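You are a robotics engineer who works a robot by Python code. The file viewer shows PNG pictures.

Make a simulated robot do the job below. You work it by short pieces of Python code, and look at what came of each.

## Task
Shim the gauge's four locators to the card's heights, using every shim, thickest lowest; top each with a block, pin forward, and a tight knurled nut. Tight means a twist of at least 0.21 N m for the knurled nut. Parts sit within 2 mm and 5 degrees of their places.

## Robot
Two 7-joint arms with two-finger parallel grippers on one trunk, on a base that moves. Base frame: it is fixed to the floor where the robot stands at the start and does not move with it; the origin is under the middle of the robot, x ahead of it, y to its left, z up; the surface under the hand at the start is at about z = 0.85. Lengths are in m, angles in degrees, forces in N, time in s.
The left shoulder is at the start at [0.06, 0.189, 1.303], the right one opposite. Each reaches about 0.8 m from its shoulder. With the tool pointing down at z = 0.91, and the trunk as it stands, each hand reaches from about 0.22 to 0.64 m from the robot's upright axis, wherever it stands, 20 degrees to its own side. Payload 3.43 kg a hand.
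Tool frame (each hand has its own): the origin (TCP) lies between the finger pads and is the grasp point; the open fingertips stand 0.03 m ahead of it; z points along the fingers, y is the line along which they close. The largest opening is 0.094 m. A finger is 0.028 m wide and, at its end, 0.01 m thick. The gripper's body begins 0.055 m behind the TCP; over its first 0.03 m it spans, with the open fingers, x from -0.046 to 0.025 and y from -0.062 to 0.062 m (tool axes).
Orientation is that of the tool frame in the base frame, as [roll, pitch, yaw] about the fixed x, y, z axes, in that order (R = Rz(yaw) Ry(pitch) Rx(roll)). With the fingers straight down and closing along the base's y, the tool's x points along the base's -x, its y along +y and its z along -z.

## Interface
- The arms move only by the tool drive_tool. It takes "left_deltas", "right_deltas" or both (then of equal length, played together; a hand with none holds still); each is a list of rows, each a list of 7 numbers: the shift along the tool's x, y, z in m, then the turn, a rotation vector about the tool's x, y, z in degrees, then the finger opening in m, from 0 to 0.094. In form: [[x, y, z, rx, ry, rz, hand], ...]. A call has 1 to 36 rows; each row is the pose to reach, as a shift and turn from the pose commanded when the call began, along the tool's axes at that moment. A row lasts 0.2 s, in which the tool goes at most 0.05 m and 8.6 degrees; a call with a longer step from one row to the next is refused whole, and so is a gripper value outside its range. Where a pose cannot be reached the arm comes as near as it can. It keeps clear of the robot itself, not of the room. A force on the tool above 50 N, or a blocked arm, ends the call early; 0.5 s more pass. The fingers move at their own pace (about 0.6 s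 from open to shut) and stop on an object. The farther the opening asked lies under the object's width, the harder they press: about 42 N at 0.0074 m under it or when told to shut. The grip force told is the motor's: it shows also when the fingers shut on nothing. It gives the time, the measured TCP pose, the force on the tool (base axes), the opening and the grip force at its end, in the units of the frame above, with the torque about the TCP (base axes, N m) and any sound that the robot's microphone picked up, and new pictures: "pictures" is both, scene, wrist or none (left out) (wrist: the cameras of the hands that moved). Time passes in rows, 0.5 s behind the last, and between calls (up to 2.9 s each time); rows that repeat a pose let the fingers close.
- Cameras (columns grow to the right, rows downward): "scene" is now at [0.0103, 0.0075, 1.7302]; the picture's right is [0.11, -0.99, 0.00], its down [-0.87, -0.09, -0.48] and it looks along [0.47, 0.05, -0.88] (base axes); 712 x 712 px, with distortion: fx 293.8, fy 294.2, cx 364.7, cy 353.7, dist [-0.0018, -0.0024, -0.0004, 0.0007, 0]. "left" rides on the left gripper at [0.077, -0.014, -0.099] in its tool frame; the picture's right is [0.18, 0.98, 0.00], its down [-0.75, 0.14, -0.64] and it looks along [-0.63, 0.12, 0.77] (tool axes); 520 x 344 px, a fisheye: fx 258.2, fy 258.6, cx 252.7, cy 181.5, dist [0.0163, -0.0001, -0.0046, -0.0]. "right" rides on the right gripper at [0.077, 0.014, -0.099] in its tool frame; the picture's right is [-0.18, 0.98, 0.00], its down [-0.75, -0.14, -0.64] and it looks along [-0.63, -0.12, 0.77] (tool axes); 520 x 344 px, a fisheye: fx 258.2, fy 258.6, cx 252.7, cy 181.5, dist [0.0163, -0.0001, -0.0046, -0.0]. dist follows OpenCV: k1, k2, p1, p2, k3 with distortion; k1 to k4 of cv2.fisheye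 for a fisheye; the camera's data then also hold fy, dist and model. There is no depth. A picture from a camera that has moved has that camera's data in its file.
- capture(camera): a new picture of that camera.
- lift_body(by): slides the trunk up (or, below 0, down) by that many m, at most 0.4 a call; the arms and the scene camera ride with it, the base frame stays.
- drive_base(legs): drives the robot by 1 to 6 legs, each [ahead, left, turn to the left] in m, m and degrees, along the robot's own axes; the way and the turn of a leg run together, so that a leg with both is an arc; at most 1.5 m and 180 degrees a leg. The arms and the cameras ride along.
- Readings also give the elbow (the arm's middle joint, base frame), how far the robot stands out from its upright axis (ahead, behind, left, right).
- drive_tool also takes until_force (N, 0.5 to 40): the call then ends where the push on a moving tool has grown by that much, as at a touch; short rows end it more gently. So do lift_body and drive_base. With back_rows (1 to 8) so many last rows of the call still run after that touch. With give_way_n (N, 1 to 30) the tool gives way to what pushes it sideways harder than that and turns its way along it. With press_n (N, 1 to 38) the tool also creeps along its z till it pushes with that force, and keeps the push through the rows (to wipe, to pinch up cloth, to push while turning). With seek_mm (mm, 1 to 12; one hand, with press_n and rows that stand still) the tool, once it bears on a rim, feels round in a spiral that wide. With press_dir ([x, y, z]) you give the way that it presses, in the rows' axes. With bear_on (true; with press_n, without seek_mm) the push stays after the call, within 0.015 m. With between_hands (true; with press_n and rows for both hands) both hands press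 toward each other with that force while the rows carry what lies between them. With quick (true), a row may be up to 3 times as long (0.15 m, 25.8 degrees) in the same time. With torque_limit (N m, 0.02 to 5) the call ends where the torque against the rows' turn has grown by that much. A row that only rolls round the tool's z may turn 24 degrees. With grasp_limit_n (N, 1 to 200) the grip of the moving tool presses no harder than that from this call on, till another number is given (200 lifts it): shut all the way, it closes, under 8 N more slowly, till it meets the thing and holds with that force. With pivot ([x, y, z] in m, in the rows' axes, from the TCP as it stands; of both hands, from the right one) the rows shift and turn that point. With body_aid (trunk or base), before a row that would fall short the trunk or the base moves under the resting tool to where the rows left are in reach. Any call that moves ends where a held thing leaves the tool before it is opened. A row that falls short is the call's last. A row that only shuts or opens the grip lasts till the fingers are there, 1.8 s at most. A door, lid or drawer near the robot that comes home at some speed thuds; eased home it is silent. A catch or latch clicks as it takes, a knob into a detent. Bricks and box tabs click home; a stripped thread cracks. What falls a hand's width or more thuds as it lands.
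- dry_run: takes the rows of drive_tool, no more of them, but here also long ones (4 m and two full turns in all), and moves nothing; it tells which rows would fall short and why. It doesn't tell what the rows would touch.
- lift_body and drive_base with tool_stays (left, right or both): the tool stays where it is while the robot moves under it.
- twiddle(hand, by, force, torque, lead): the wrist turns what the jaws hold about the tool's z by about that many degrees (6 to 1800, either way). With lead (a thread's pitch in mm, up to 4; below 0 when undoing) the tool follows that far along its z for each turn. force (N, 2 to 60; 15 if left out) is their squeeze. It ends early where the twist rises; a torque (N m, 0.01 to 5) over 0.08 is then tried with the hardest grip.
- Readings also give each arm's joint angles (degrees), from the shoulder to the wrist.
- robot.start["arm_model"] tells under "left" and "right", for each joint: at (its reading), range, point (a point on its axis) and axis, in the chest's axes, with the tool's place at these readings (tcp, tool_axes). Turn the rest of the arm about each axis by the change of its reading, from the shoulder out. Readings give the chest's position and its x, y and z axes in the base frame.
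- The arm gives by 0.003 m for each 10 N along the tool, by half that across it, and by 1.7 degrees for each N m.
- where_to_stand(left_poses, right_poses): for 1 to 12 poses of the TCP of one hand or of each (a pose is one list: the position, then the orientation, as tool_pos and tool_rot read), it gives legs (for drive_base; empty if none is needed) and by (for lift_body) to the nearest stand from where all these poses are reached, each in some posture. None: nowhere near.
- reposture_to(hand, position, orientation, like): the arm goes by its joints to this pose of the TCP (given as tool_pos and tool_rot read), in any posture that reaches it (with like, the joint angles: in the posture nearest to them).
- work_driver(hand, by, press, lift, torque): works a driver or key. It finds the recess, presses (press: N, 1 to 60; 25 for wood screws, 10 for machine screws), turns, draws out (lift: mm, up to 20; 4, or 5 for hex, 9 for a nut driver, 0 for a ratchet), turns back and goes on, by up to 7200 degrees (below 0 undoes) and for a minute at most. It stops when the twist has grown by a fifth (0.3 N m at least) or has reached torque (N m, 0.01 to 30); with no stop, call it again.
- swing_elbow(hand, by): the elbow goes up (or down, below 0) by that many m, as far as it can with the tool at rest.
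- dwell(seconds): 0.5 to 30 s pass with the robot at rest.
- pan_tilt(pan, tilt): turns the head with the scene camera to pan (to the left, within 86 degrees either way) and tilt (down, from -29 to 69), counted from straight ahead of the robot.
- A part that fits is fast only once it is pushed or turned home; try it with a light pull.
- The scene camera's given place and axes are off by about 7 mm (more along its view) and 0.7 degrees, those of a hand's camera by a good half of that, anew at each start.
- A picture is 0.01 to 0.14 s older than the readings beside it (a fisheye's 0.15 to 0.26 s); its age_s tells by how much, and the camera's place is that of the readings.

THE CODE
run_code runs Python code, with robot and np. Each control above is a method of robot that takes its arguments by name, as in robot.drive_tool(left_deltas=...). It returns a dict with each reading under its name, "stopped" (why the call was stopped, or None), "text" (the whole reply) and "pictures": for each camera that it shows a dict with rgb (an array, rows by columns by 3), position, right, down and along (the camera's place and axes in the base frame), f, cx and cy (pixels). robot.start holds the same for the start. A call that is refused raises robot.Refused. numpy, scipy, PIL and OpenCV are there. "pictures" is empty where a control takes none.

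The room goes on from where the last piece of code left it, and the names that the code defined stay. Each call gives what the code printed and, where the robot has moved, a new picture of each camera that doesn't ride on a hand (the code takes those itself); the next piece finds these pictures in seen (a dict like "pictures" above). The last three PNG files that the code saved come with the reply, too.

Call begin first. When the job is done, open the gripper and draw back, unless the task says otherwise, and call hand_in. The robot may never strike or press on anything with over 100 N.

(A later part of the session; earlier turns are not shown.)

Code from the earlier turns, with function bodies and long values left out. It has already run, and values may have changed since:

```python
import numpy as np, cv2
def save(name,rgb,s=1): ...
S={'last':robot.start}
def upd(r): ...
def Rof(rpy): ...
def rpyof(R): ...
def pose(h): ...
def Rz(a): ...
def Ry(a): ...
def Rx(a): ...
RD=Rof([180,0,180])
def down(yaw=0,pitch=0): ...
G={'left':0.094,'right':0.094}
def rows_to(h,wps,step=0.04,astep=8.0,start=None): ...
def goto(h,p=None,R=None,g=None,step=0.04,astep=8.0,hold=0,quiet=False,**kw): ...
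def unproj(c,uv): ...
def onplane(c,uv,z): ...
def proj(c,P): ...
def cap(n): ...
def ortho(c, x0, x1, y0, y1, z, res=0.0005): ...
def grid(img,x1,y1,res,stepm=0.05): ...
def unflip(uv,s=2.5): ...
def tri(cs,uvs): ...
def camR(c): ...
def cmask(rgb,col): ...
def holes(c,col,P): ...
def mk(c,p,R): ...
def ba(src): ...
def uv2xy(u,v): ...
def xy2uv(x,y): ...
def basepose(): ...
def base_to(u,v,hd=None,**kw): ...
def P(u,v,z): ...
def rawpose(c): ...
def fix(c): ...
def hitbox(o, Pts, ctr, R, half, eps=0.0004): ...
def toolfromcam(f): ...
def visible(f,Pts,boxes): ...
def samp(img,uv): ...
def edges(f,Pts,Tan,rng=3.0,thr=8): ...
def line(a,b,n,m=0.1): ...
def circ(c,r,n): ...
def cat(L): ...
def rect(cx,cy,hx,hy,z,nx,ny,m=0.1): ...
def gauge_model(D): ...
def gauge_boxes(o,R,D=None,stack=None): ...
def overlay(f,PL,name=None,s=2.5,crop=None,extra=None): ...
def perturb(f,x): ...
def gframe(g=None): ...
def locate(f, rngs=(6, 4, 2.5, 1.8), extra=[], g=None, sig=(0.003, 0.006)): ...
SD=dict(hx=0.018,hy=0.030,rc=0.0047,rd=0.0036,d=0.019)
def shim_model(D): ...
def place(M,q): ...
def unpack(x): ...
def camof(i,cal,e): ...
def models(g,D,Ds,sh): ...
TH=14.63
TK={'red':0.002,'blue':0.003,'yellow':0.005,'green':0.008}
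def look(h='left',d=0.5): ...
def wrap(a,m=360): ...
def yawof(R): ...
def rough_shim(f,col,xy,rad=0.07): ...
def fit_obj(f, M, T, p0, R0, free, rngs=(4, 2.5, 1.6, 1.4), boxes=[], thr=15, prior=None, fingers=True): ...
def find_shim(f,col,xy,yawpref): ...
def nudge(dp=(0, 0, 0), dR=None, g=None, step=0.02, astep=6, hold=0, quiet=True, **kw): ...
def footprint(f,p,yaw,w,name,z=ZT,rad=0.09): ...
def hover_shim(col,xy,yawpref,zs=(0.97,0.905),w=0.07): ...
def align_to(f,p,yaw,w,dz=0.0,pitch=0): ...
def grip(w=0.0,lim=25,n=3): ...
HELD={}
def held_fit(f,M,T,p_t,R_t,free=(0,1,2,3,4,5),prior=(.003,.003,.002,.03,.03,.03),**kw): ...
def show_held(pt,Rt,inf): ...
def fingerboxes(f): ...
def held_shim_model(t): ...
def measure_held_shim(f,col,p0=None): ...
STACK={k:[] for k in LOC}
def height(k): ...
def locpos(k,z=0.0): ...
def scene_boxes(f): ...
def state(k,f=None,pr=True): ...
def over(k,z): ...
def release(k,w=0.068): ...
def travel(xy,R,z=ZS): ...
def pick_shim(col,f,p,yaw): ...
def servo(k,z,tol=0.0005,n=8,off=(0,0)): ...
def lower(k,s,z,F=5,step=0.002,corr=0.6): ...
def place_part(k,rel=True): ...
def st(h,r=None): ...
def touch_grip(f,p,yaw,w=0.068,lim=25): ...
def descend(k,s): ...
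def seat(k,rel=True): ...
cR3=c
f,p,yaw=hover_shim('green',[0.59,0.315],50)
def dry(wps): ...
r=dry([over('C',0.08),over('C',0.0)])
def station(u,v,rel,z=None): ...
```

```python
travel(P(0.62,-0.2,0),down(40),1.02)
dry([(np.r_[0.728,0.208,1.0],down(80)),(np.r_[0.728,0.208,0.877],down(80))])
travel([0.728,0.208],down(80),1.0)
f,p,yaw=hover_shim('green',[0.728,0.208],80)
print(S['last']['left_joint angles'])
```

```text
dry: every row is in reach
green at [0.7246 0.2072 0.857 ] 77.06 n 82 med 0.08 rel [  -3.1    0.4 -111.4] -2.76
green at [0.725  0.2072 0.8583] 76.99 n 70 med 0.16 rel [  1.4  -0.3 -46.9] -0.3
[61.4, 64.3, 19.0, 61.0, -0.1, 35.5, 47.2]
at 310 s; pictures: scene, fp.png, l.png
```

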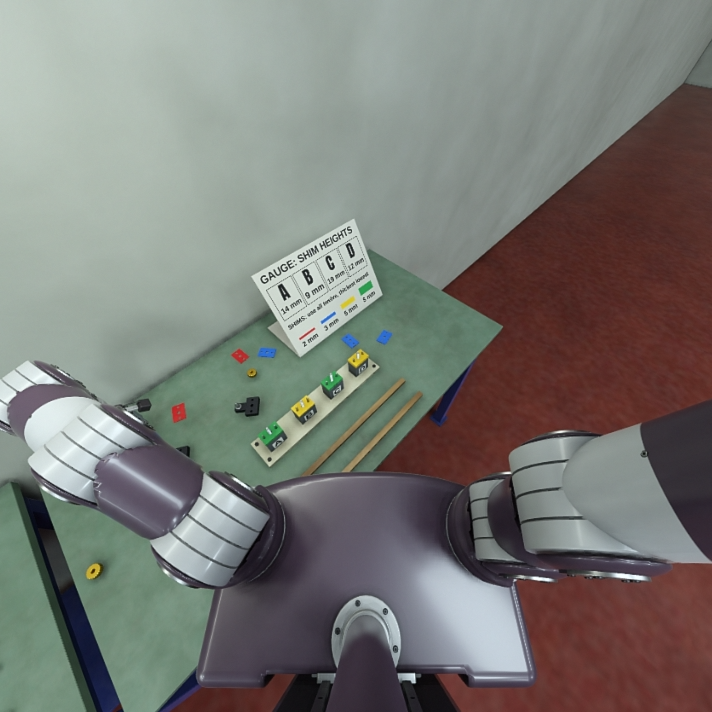

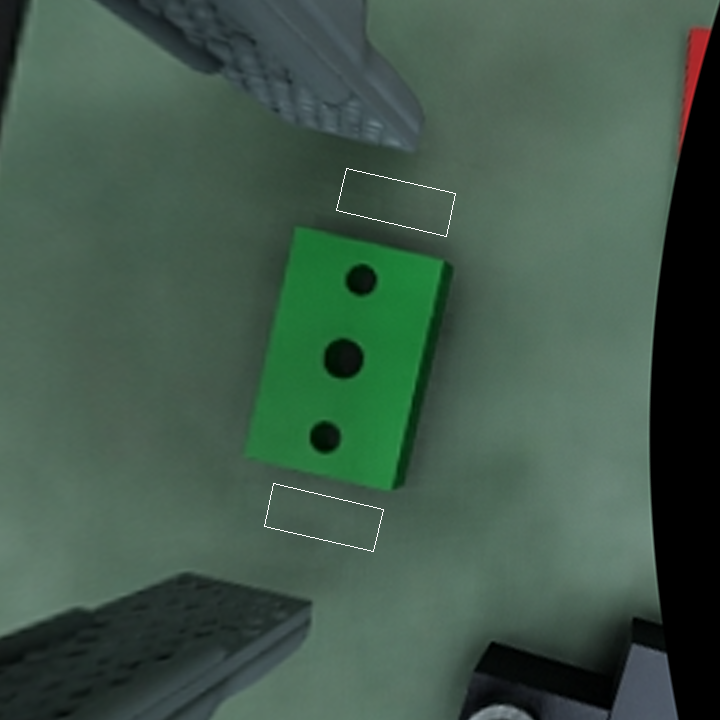

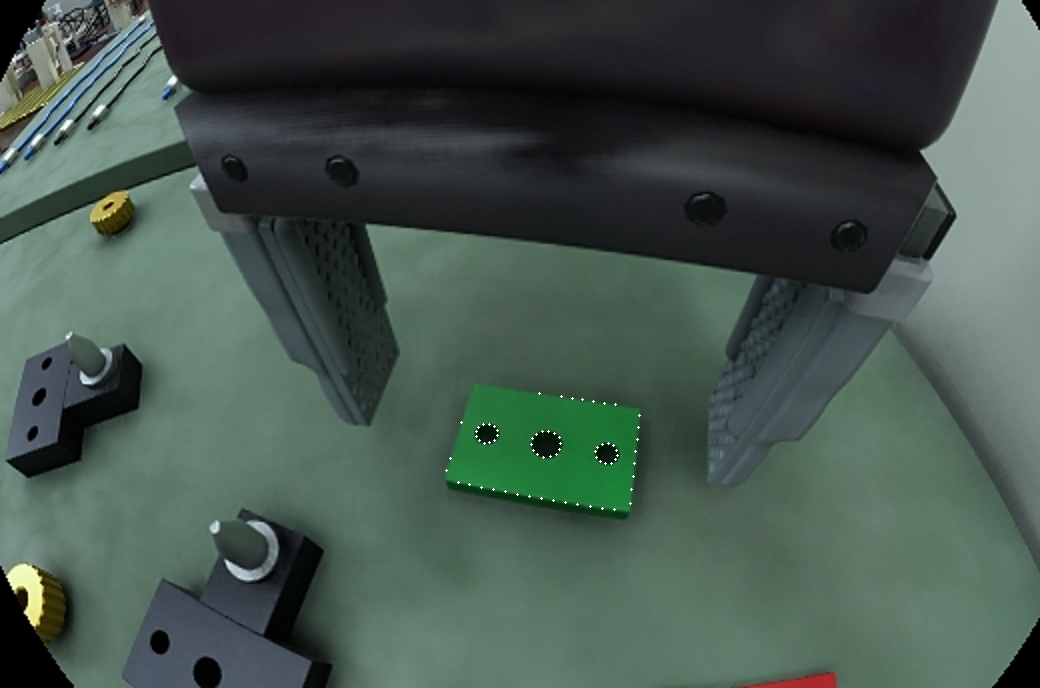

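```python
def pick_shim(col,f,p,yaw,zl=0.96):
    touch_grip(f,p,yaw)
    nudge([0,0,0.015],step=0.004); nudge([0,0,zl-pose('left')[0][2]],step=0.02); st('left')
    f=look(); inf=measure_held_shim(f,col); overlay(f,[(inf['Mv'],'white')],'h.png',3,(130,120,420,300))
    if inf['n']<45 or inf['med']>0.35: raise RuntimeError('held fit poor')
pick_shim('green',f,p,yaw)
goto('left',P(0.66,-0.08,1.03),down(50),quiet=True)
s=place_part('C')
travel(P(0.62,-0.2,0),down(50),1.02)
dry([(np.r_[0.775,0.11,0.98],down(87)),(np.r_[0.775,0.11,0.877],down(87))])
goto('left',[0.775,0.11,0.98],down(87))
f,p,yaw=hover_shim('red',[0.775,0.11],87)
```

```text
left t=312.4 [0.7243, 0.2062, 0.88] [179.9, 0.3, -103.3] F [-0.5, -0.5, -0.7] T [0.0, 0.01, 0.02] w 0.0679 gf 0.1 stop stopped in row 8 (left hand): the force on the tool changed by as much as was asked; the c []
left t=313.6 [0.7241, 0.2064, 0.88] [179.9, 0.0, -103.3] F [-0.1, -0.5, -0.6] T [-0.02, 0.0, -0.02] w 0.0555 gf 22.7 stop  []
left t=316.0 [0.7238, 0.2056, 0.962] [179.9, 0.1, -103.3] F [0.2, 0.2, -0.4] T [0.03, -0.01, 0.01] w 0.0555 gf 22.1 stop  []
in hand [-1.22  0.29 22.99] [ 0.04 -0.5  -0.11] n 87 med 0.2
in hand [-0.99  0.4  22.34] [ 0.03  1.2  -0.22] n 77 med 0.19
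C off mm [-1.17 -0.97 65.26] rot [ 0.01  1.62 -0.19] n 176 med 0.13 corr [-0.1  0.6  0.1] [-0.01 -0.02 -0.07]
C off mm [-0.11  0.46 43.98] rot [-0.38 -0.09 -0.27] n 170 med 0.13 corr [ 0.   0.2 -0.5] [ 0.03 -0.02  0.  ]
C off mm [ 0.65  0.72 27.88] rot [-0.39 -0.16 -0.27] n 165 med 0.12 corr [ 0.3 -0.2 -0.2] [-0.01 -0.05 -0.03]
   F [-0.22, 0.09, -1.42]
C off mm [ 0.16  0.83 17.28] rot [-0.43 -0.16 -0.27] n 165 med 0.12 corr [ 0.3 -0.  -0.1] [-0.01 -0.09 -0.06]
   F [-0.15, -1.15, -1.1]
left t=331.1 [0.5909, -0.324, 0.9581] [-179.8, 1.1, -165.5] F [0.9, -1.0, 0.4] T [0.0, 0.03, 0.0] w 0.0555 gf 22.3 stop stopped in row 7 (left hand): the force on the tool changed by as much as was asked; the c []
C off mm [-0.34  0.79  8.6 ] rot [-0.22 -0.08 -0.29] n 163 med 0.11 corr [-1.1  0.1  0.4] [-0.02 -0.11 -0.04]
   F [0.33, -0.89, -0.65]
left t=334.9 [0.5926, -0.3261, 1.0286] [-179.7, 1.1, -165.5] F [-0.3, 0.3, -0.1] T [0.04, 0.03, -0.02] w 0.0685 gf 0.1 stop  []
dry: every row is in reach
left t=339.1 [0.7735, 0.1091, 0.9827] [-179.9, 0.2, -93.2] F [0.2, -0.7, -0.1] T [-0.03, 0.06, 0.03] w 0.0685 gf 0.0 stop  []
red at [0.7774 0.1092 0.8523] 84.62 n 82 med 0.15 rel [   2.8   -2.1 -117.8] -2.62
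red at [0.7774 0.1097 0.8513] 84.85 n 82 med 0.14 rel [ -0.1  -0.3 -52.6] 0.2
at 342 s; pictures: scene, seat.png, fp.png, l.png
```

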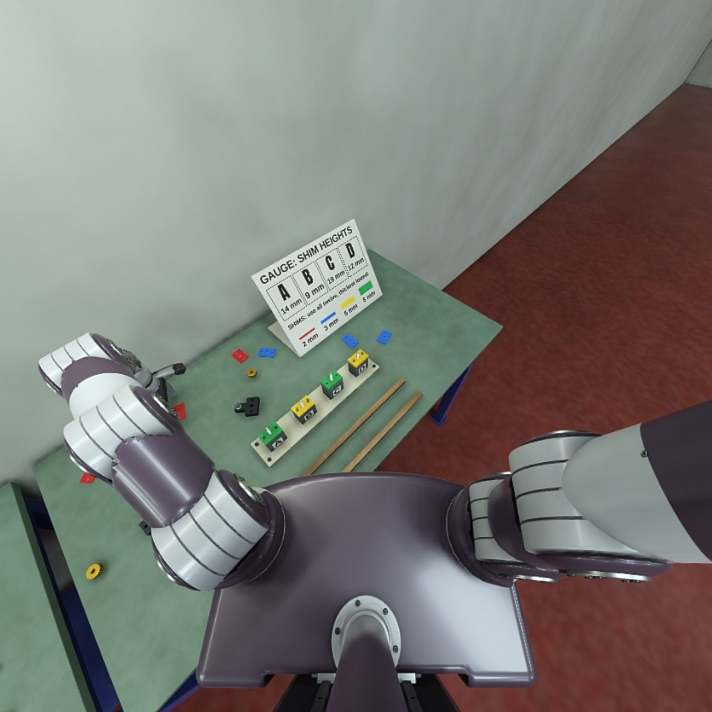

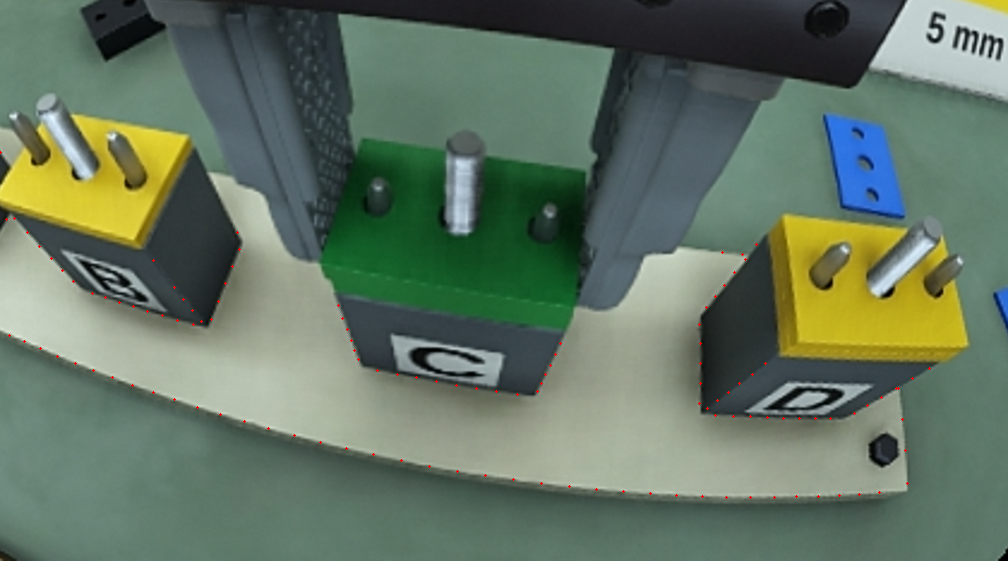

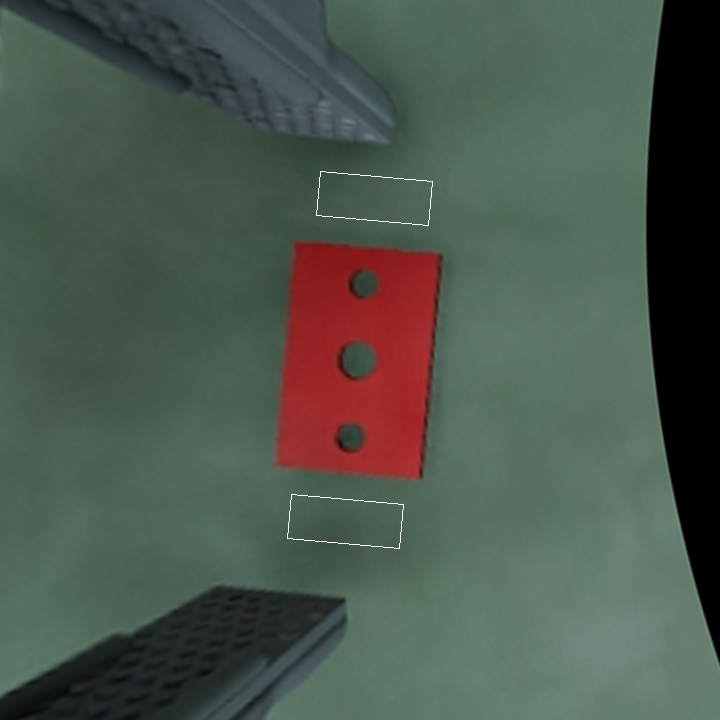

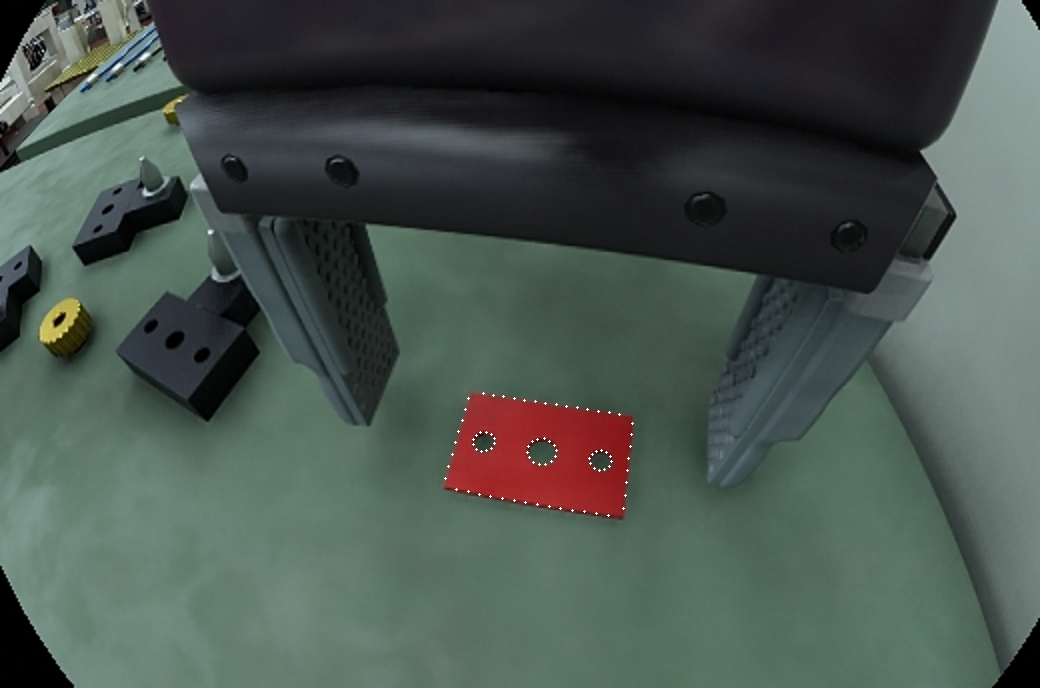

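```python
def measure_held_shim(f,col,p0=None):
    t=TK[col]; M,T=held_shim_model(t)
    if t<0.006:
        k=~((np.abs(M[:,0]+SD['hx'])<1e-6)&(M[:,2]==0)); M,T=M[k],T[k]
    p0=np.array([0,0,0.0307-t]) if p0 is None else p0
    pt,Rt,inf=held_fit(f,M,T,p0,RD.T,prior=(.003,.003,.0003,.003,.005,.01),rngs=(4,2.5,1.6,1.3),thr=10); show_held(pt,Rt,inf)
    HELD.update(p=pt,R=Rt,t=t,boxes=[((0,0,-t/2),(0.0200,0.030,t/2+0.001))],inf=inf,col=col); return inf
def touch_grip(f,p,yaw,w=0.068,lim=25,thin=False):
    align_to(f,p,yaw,w,dz=0.886-toolfromcam(f)[0][2])
    r=nudge([0,0,-0.012],step=0.001,until_force=2.5)
    z=pose('left')[0][2]
    if not r['stopped'] or abs(z-0.8800)>0.002: raise RuntimeError('touch at %.4f'%z)
    if thin:
        for i in range(4):
            Fz=upd(robot.dwell(seconds=0.6))['left_mean force'][2]; print('Fz',Fz)
            if Fz>1.0: break
            nudge([0,0,-0.0006],hold=1)
    r=grip(lim=lim)
    if abs(r['left_gripper_width']-0.055)>0.0025: raise RuntimeError('bad grip')
def pick_shim(col,f,p,yaw,zl=0.96):
    touch_grip(f,p,yaw,thin=TK[col]<0.004)
    nudge([0,0,0.006],step=0.002); st('left'); nudge([0,0,zl-pose('left')[0][2]],step=0.015); st('left')
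    f=look(); inf=measure_held_shim(f,col); overlay(f,[(inf['Mv'],'white')],'h.png',3,(130,120,420,300))
    if inf['n']<45 or inf['med']>0.35: raise RuntimeError('held fit poor')
pick_shim('red',f,p,yaw,zl=0.90)
```

```text
left t=345.6 [0.7791, 0.109, 0.881] [-179.8, -0.1, -95.4] F [-0.1, -1.3, -0.3] T [-0.02, 0.02, 0.01] w 0.0683 gf 1.0 stop stopped in row 12 (left hand): the force on the tool changed by as much as was asked; the  []
Fz 0.52
Fz 2.28
left t=349.0 [0.7774, 0.1086, 0.8805] [-179.8, 0.0, -95.4] F [-1.0, -1.2, 3.4] T [0.02, -0.03, 0.01] w 0.0551 gf 24.1 stop  []
left t=350.0 [0.7787, 0.1095, 0.8841] [-179.8, 0.0, -95.4] F [-0.2, -0.1, -0.6] T [0.02, 0.04, 0.01] w 0.0551 gf 24.5 stop  []
left t=350.9 [0.7779, 0.1083, 0.9012] [-179.9, 0.0, -95.4] F [-0.8, -0.5, -0.5] T [-0.01, -0.01, -0.01] w 0.0551 gf 24.4 stop  []
in hand [-1.06  0.42 28.73] [-0.01  1.41 -0.23] n 79 med 0.15
at 351 s; pictures: scene, h.png
```

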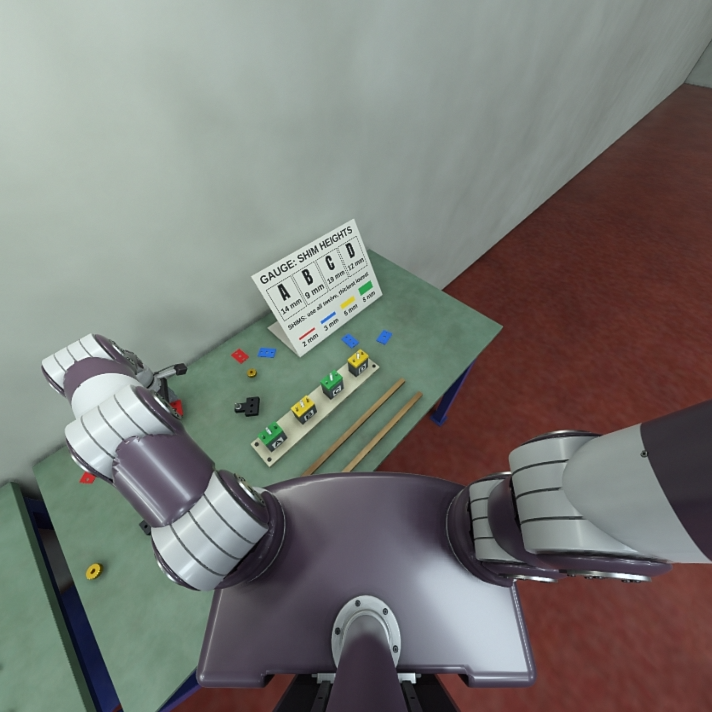

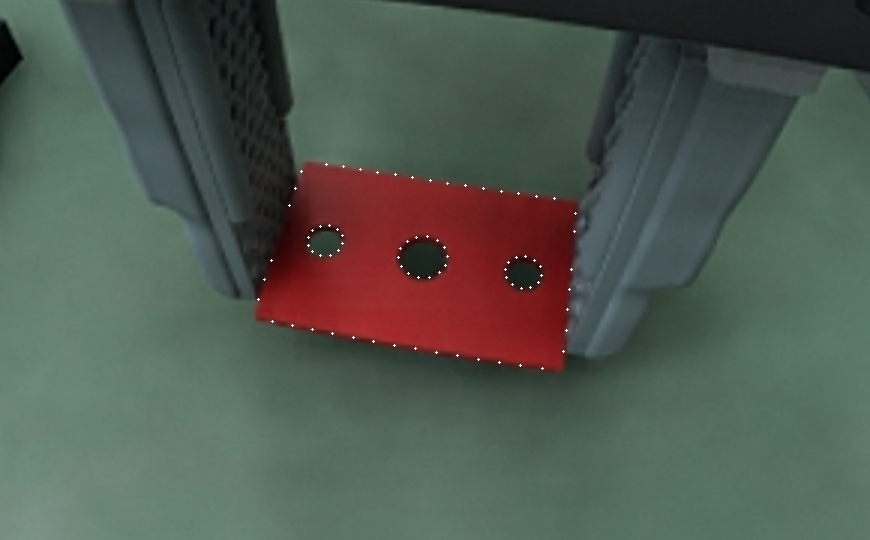

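```python
def measure_held_shim(f,col,p0=None):
    t=TK[col]; M,T=held_shim_model(t)
    if t<0.006:
        k=~((np.abs(M[:,0]+SD['hx'])<1e-6)&(M[:,2]==0)); M,T=M[k],T[k]
    p0=np.array([0,0,0.0307-t]) if p0 is None else p0
    kw=dict(prior=(.003,.003,.0003,.003,.02,.01),rngs=(4,2.5,1.6,1.3),thr=10)
    pt,Rt,inf=held_fit(f,M,T,p0,RD.T,**kw); pit=np.degrees(inf['x'][4])
    if abs(pit)<2.5: pt,Rt,inf=held_fit(f,M,T,p0,RD.T,free=(0,1,2,3,5),**kw)
    print('free pitch %.1f'%pit,end=' '); show_held(pt,Rt,inf)
    HELD.update(p=pt,R=Rt,t=t,boxes=[((0,0,-t/2),(0.0200,0.030,t/2+0.001))],inf=inf,col=col); return inf
nudge([0,0,0.06],step=0.015)
goto('left',P(0.68,-0.12,1.03),down(55),step=0.03,quiet=True)
s=place_part('B'); print(STACK)
```

```text
free pitch 0.1 in hand [-0.7   0.34 28.73] [ 0.01 -0.   -0.34] n 80 med 0.24
B off mm [ 0.7  -0.77 50.94] rot [ 0.01 -1.64 -0.38] n 168 med 0.14 corr [ 0.1  0.1 -0.7] [-0.   -0.05  0.08]
B off mm [ 0.45 -0.53 35.87] rot [-0.35 -0.1   0.15] n 157 med 0.14 corr [-1.   0.2 -0.6] [ 0.09 -0.16  0.01]
B off mm [ 0.65  0.12 35.26] rot [ 0.43 -0.03  0.14] n 158 med 0.13 corr [-0.6  0.  -0.6] [ 0.08 -0.06  0.03]
B off mm [-0.52 -0.19 35.3 ] rot [-0.24 -0.05  0.14] n 156 med 0.14 corr [-0.6  0.5 -0. ] [ 0.08 -0.13 -0.  ]
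B off mm [ 0.13 -0.01 25.57] rot [-0.26 -0.09  0.14] n 151 med 0.13 corr [-0.2  0.2  0.5] [ 0.1  -0.14  0.  ]
   F [0.14, 0.27, -0.53]
B off mm [-0.38  0.68 17.56] rot [-0.24 -0.15  0.14] n 149 med 0.12 corr [-0.2  0.5 -0.3] [ 0.09 -0.25  0.  ]
   F [0.43, 0.31, -0.24]
left t=368.4 [0.5641, -0.2177, 0.9551] [-179.8, 0.0, -164.9] F [-0.4, 0.4, 0.5] T [0.07, 0.01, -0.01] w 0.0551 gf 24.2 stop stopped in row 9 (left hand): the force on the tool changed by as much as was asked; the c []
B off mm [ 0.33 -0.29  4.53] rot [-0.14 -0.11  0.13] n 141 med 0.15 corr [ 0.  -0.2  0.1] [ 0.05 -0.11 -0.04]
   F [0.12, 0.37, 1.39]
left t=372.3 [0.5641, -0.219, 1.0301] [-179.7, 0.0, -164.9] F [0.2, -0.5, 0.7] T [-0.01, -0.03, -0.03] w 0.0678 gf 0.1 stop  []
{'A': ['green'], 'B': ['yellow', 'red'], 'C': ['green', 'green'], 'D': ['yellow', 'yellow']}
at 372 s; pictures: scene, seat.png
```

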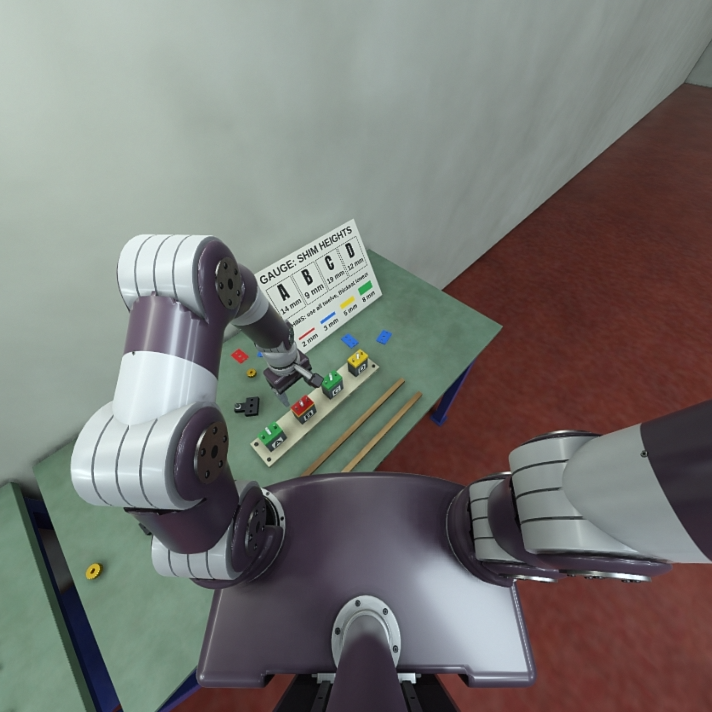

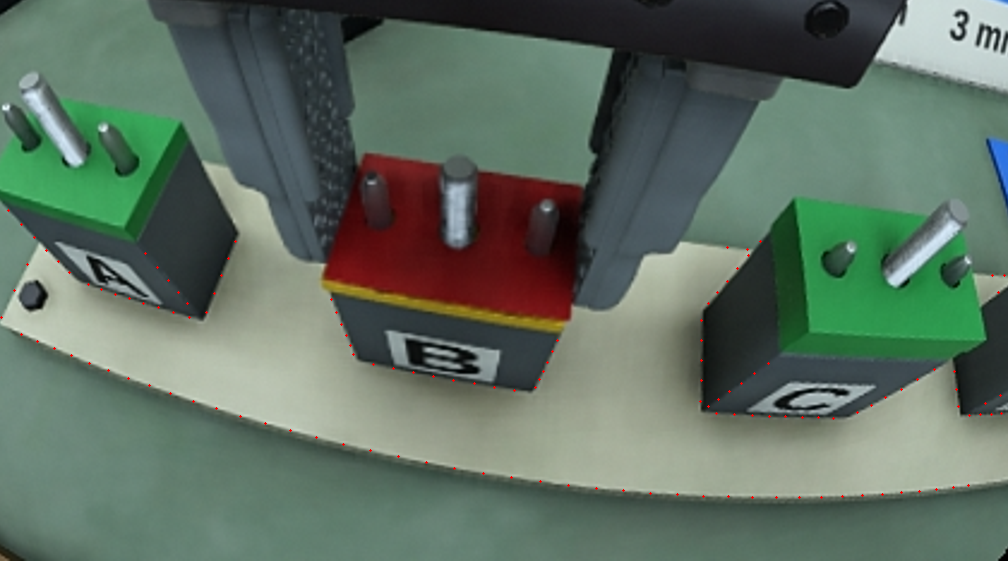

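```python
travel(P(0.58,-0.2,0),down(30),1.04)
station(0.105,-0.06,-45,1.26)
dry([(np.r_[0.717,0.345,0.97],down(55)),(np.r_[0.717,0.345,0.877],down(55))])
travel(P(0.68,0.1,0),down(50),1.0)
f,p,yaw=hover_shim('red',[0.717,0.345],55,zs=(0.96,0.905))
print(S['last']['left_joint angles'])
```

```text
base [  0.1148  -0.0286 -31.    ] uv [ 0.104 -0.057] stop None
shoulder [0.279 0.03 ] 1.257 heading -45.63 None
dry: every row is in reach
red at [0.7222 0.3478 0.8521] 54.29 n 82 med 0.17 rel [   4.3    3.8 -108.1] -0.77
red at [0.721  0.3483 0.852 ] 54.29 n 82 med 0.1 rel [ -1.   -1.5 -51.3] -0.34
[59.9, 71.1, 15.9, 49.8, -0.2, 43.4, 26.2]
at 381 s; pictures: scene, fp.png, l.png
```

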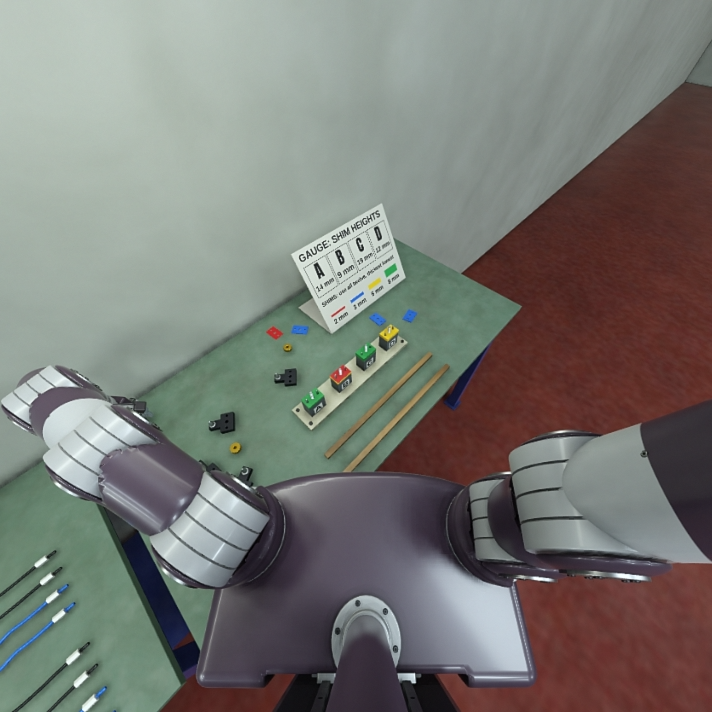

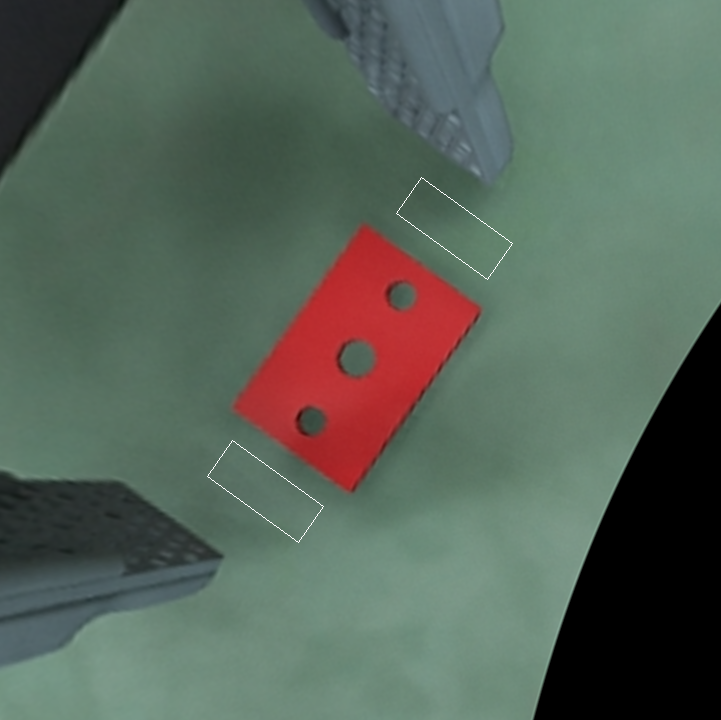

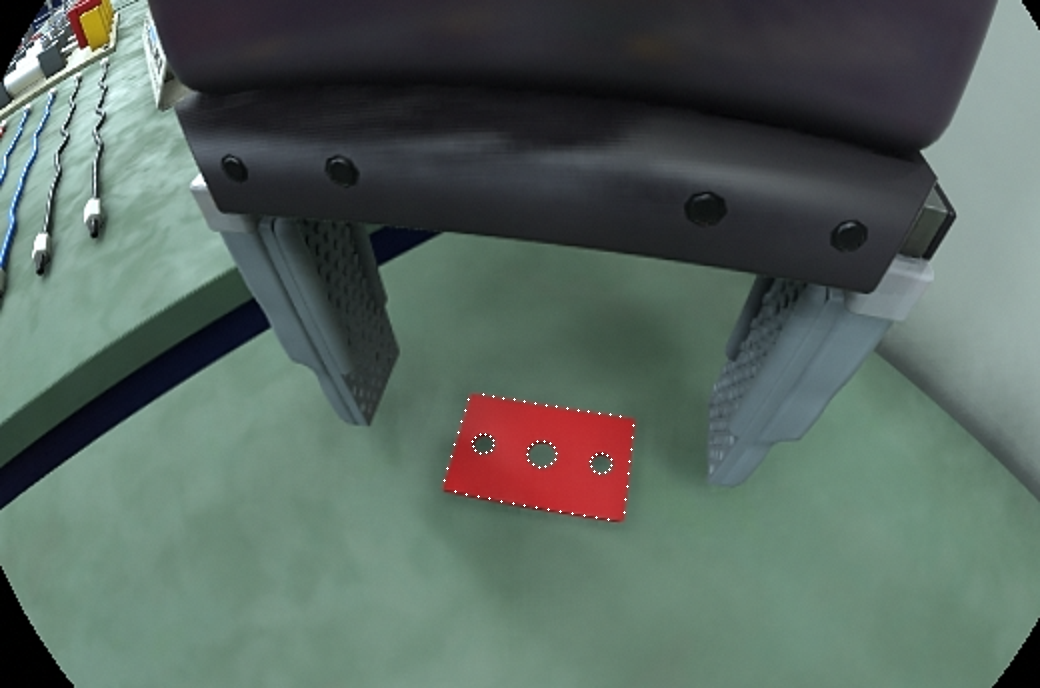

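```python
pick_shim('red',f,p,yaw,zl=0.94)
goto('left',P(0.64,0.0,1.03),down(40),step=0.03,quiet=True)
s=place_part('B'); print(STACK)
```

```text
left t=384.5 [0.7211, 0.3477, 0.8803] [-180.0, 0.3, -126.1] F [0.0, -0.3, 0.1] T [-0.02, 0.01, -0.02] w 0.0675 gf 0.0 stop stopped in row 11 (left hand): the force on the tool changed by as much as was asked; the  []
Fz 0.26
Fz 0.47
Fz 2.17
left t=388.9 [0.7204, 0.348, 0.8792] [-179.9, 0.4, -126.1] F [-0.2, -0.3, 3.1] T [0.05, 0.05, -0.01] w 0.0549 gf 22.0 stop  []
left t=390.0 [0.7204, 0.348, 0.8845] [-179.8, 0.4, -126.0] F [0.4, 0.6, 0.4] T [0.0, -0.03, -0.01] w 0.0549 gf 21.8 stop  []
left t=391.2 [0.7199, 0.3475, 0.9388] [-179.8, 0.3, -126.1] F [0.0, 0.1, 0.3] T [0.01, 0.05, -0.01] w 0.0549 gf 22.0 stop  []
free pitch 0.7 in hand [-1.08  0.36 28.93] [ 0.03 -0.   -0.25] n 79 med 0.21
free pitch 0.5 in hand [-0.94  0.33 28.86] [ 0.03  0.   -0.24] n 78 med 0.2
B off mm [-2.5   0.96 50.69] rot [ 0.25 -0.29 -0.03] n 164 med 0.14 corr [-0.1  0.2 -0.7] [-0.   -0.14 -0.05]
B off mm [ 0.6  -0.02 34.3 ] rot [ 0.23 -0.28 -0.03] n 157 med 0.16 corr [ 0.  -0.3  0.1] [ 0.04 -0.12 -0.05]
B off mm [ 0.45  0.17 35.43] rot [ 0.25 -0.37 -0.03] n 156 med 0.15 corr [0.4 0.1 0.4] [ 0.01 -0.18 -0.01]
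B off mm [ 0.31 -0.29 28.13] rot [ 0.23 -0.33 -0.04] n 153 med 0.14 corr [-0.4 -0.3  1.1] [ 0.01 -0.15 -0.07]
   F [0.2, -0.27, -0.21]
B off mm [ 0.64  0.29 16.68] rot [ 0.22 -0.3  -0.05] n 147 med 0.14 corr [-0.5  0.3 -0.3] [-0.03 -0.13 -0.01]
   F [0.11, -0.11, 0.0]
left t=407.2 [0.5647, -0.2188, 0.9562] [179.8, 0.2, -165.2] F [-0.8, 0.6, 2.7] T [-0.05, -0.06, -0.03] w 0.0549 gf 21.5 stop stopped in row 8 (left hand): the force on the tool changed by as much as was asked; the c []
B off mm [ 0.73 -0.4   6.51] rot [ 0.14 -0.34 -0.07] n 142 med 0.12 corr [-0.5  0.5 -0.1] [-0.01 -0.15 -0.02]
   F [-0.6, 0.11, 1.48]
left t=410.9 [0.5642, -0.218, 1.0315] [179.8, 0.2, -165.2] F [-0.1, 0.3, 0.3] T [-0.01, 0.0, 0.01] w 0.068 gf 0.2 stop  []
{'A': ['green'], 'B': ['yellow', 'red', 'red'], 'C': ['green', 'green'], 'D': ['yellow', 'yellow']}
at 411 s; pictures: scene, h.png, seat.png
```

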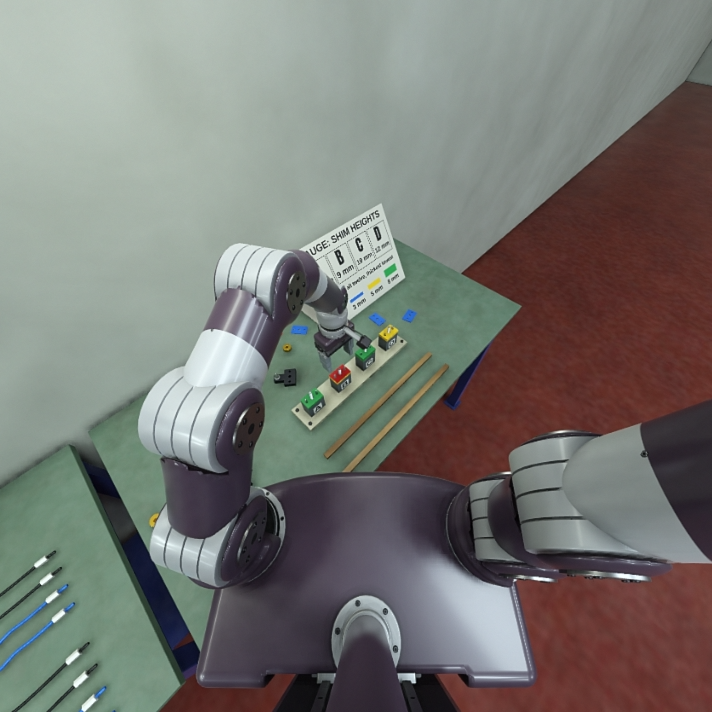

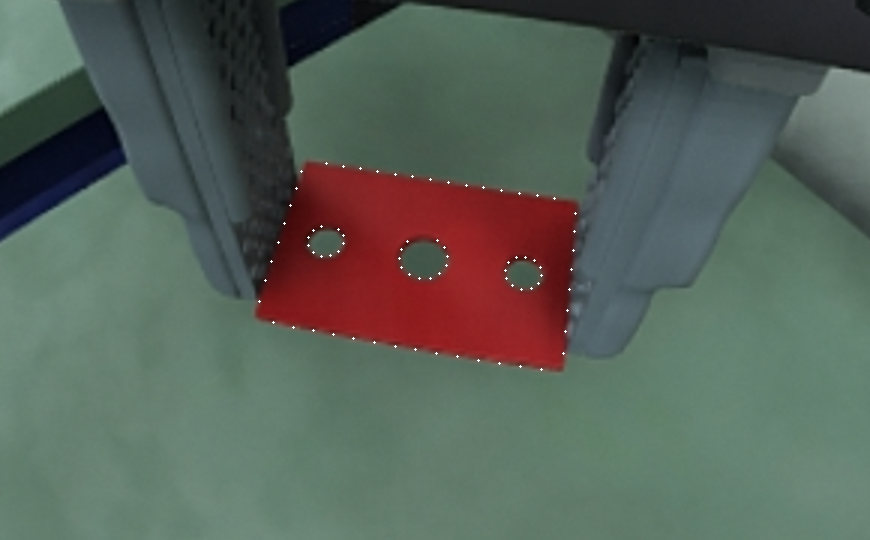

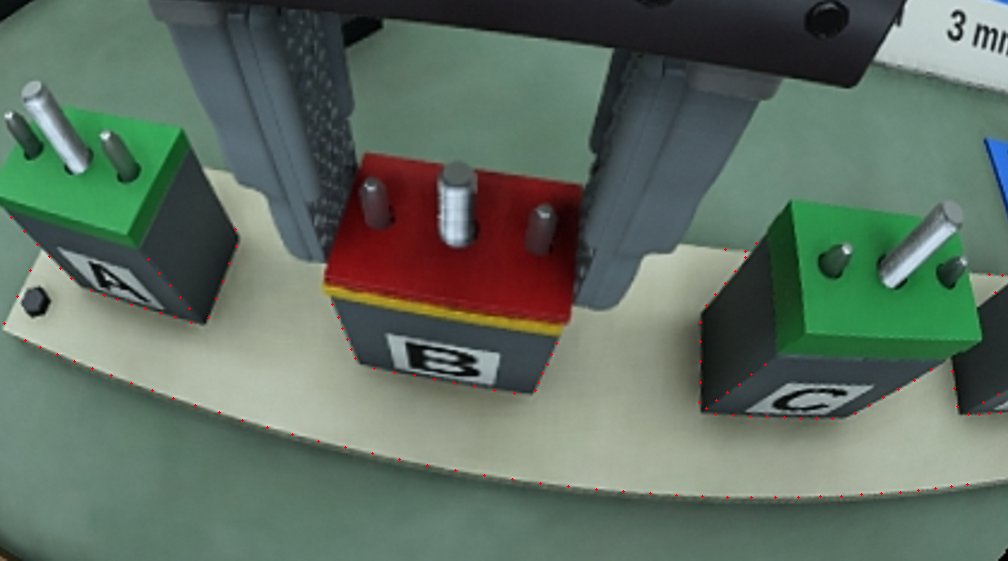

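```python
travel(P(0.58,-0.1,0),down(10),1.05)
base_to(0.06,-0.06,basepose()[2])
base_to(0.06,-0.30,basepose()[2])
station(0.125,-0.30,-70,1.26)
kv=[]
for p_,yw,pt in [(P(0.62,-0.33,1.04),0,-10),(P(0.70,-0.33,0.98),-40,0),(P(0.74,-0.28,0.98),-90,-10)]:
    goto('left',p_,down(TH+yw,pt),g=0.094); kv.append(look())
for i,f in enumerate(kv): overlay(f,[],'k%d.png'%i)
```

```text
base [  0.0705  -0.0472 -31.    ] uv [ 0.056 -0.063] stop None
base [  0.1373  -0.2724 -31.4   ] uv [ 0.064 -0.298] stop None
base [  0.2012  -0.2577 -55.5   ] uv [ 0.13 -0.3 ] stop None
shoulder [ 0.324 -0.289] 1.257 heading -70.13 None
left t=422.4 [0.6831, -0.161, 1.0419] [-179.8, 10.1, -165.6] F [1.0, -0.3, 0.2] T [-0.02, -0.01, 0.03] w 0.094 gf 0.0 stop  []
left t=425.2 [0.7589, -0.1431, 0.9774] [-179.9, -0.1, 154.9] F [-0.1, 0.4, -0.5] T [-0.01, 0.0, -0.01] w 0.094 gf 0.0 stop  []
left t=427.7 [0.7884, -0.0848, 0.9808] [179.9, 10.3, 104.5] F [0.1, -0.6, -0.7] T [0.03, -0.01, 0.0] w 0.094 gf 0.0 stop  []
at 428 s; pictures: scene, k0.png, k1.png, k2.png
```

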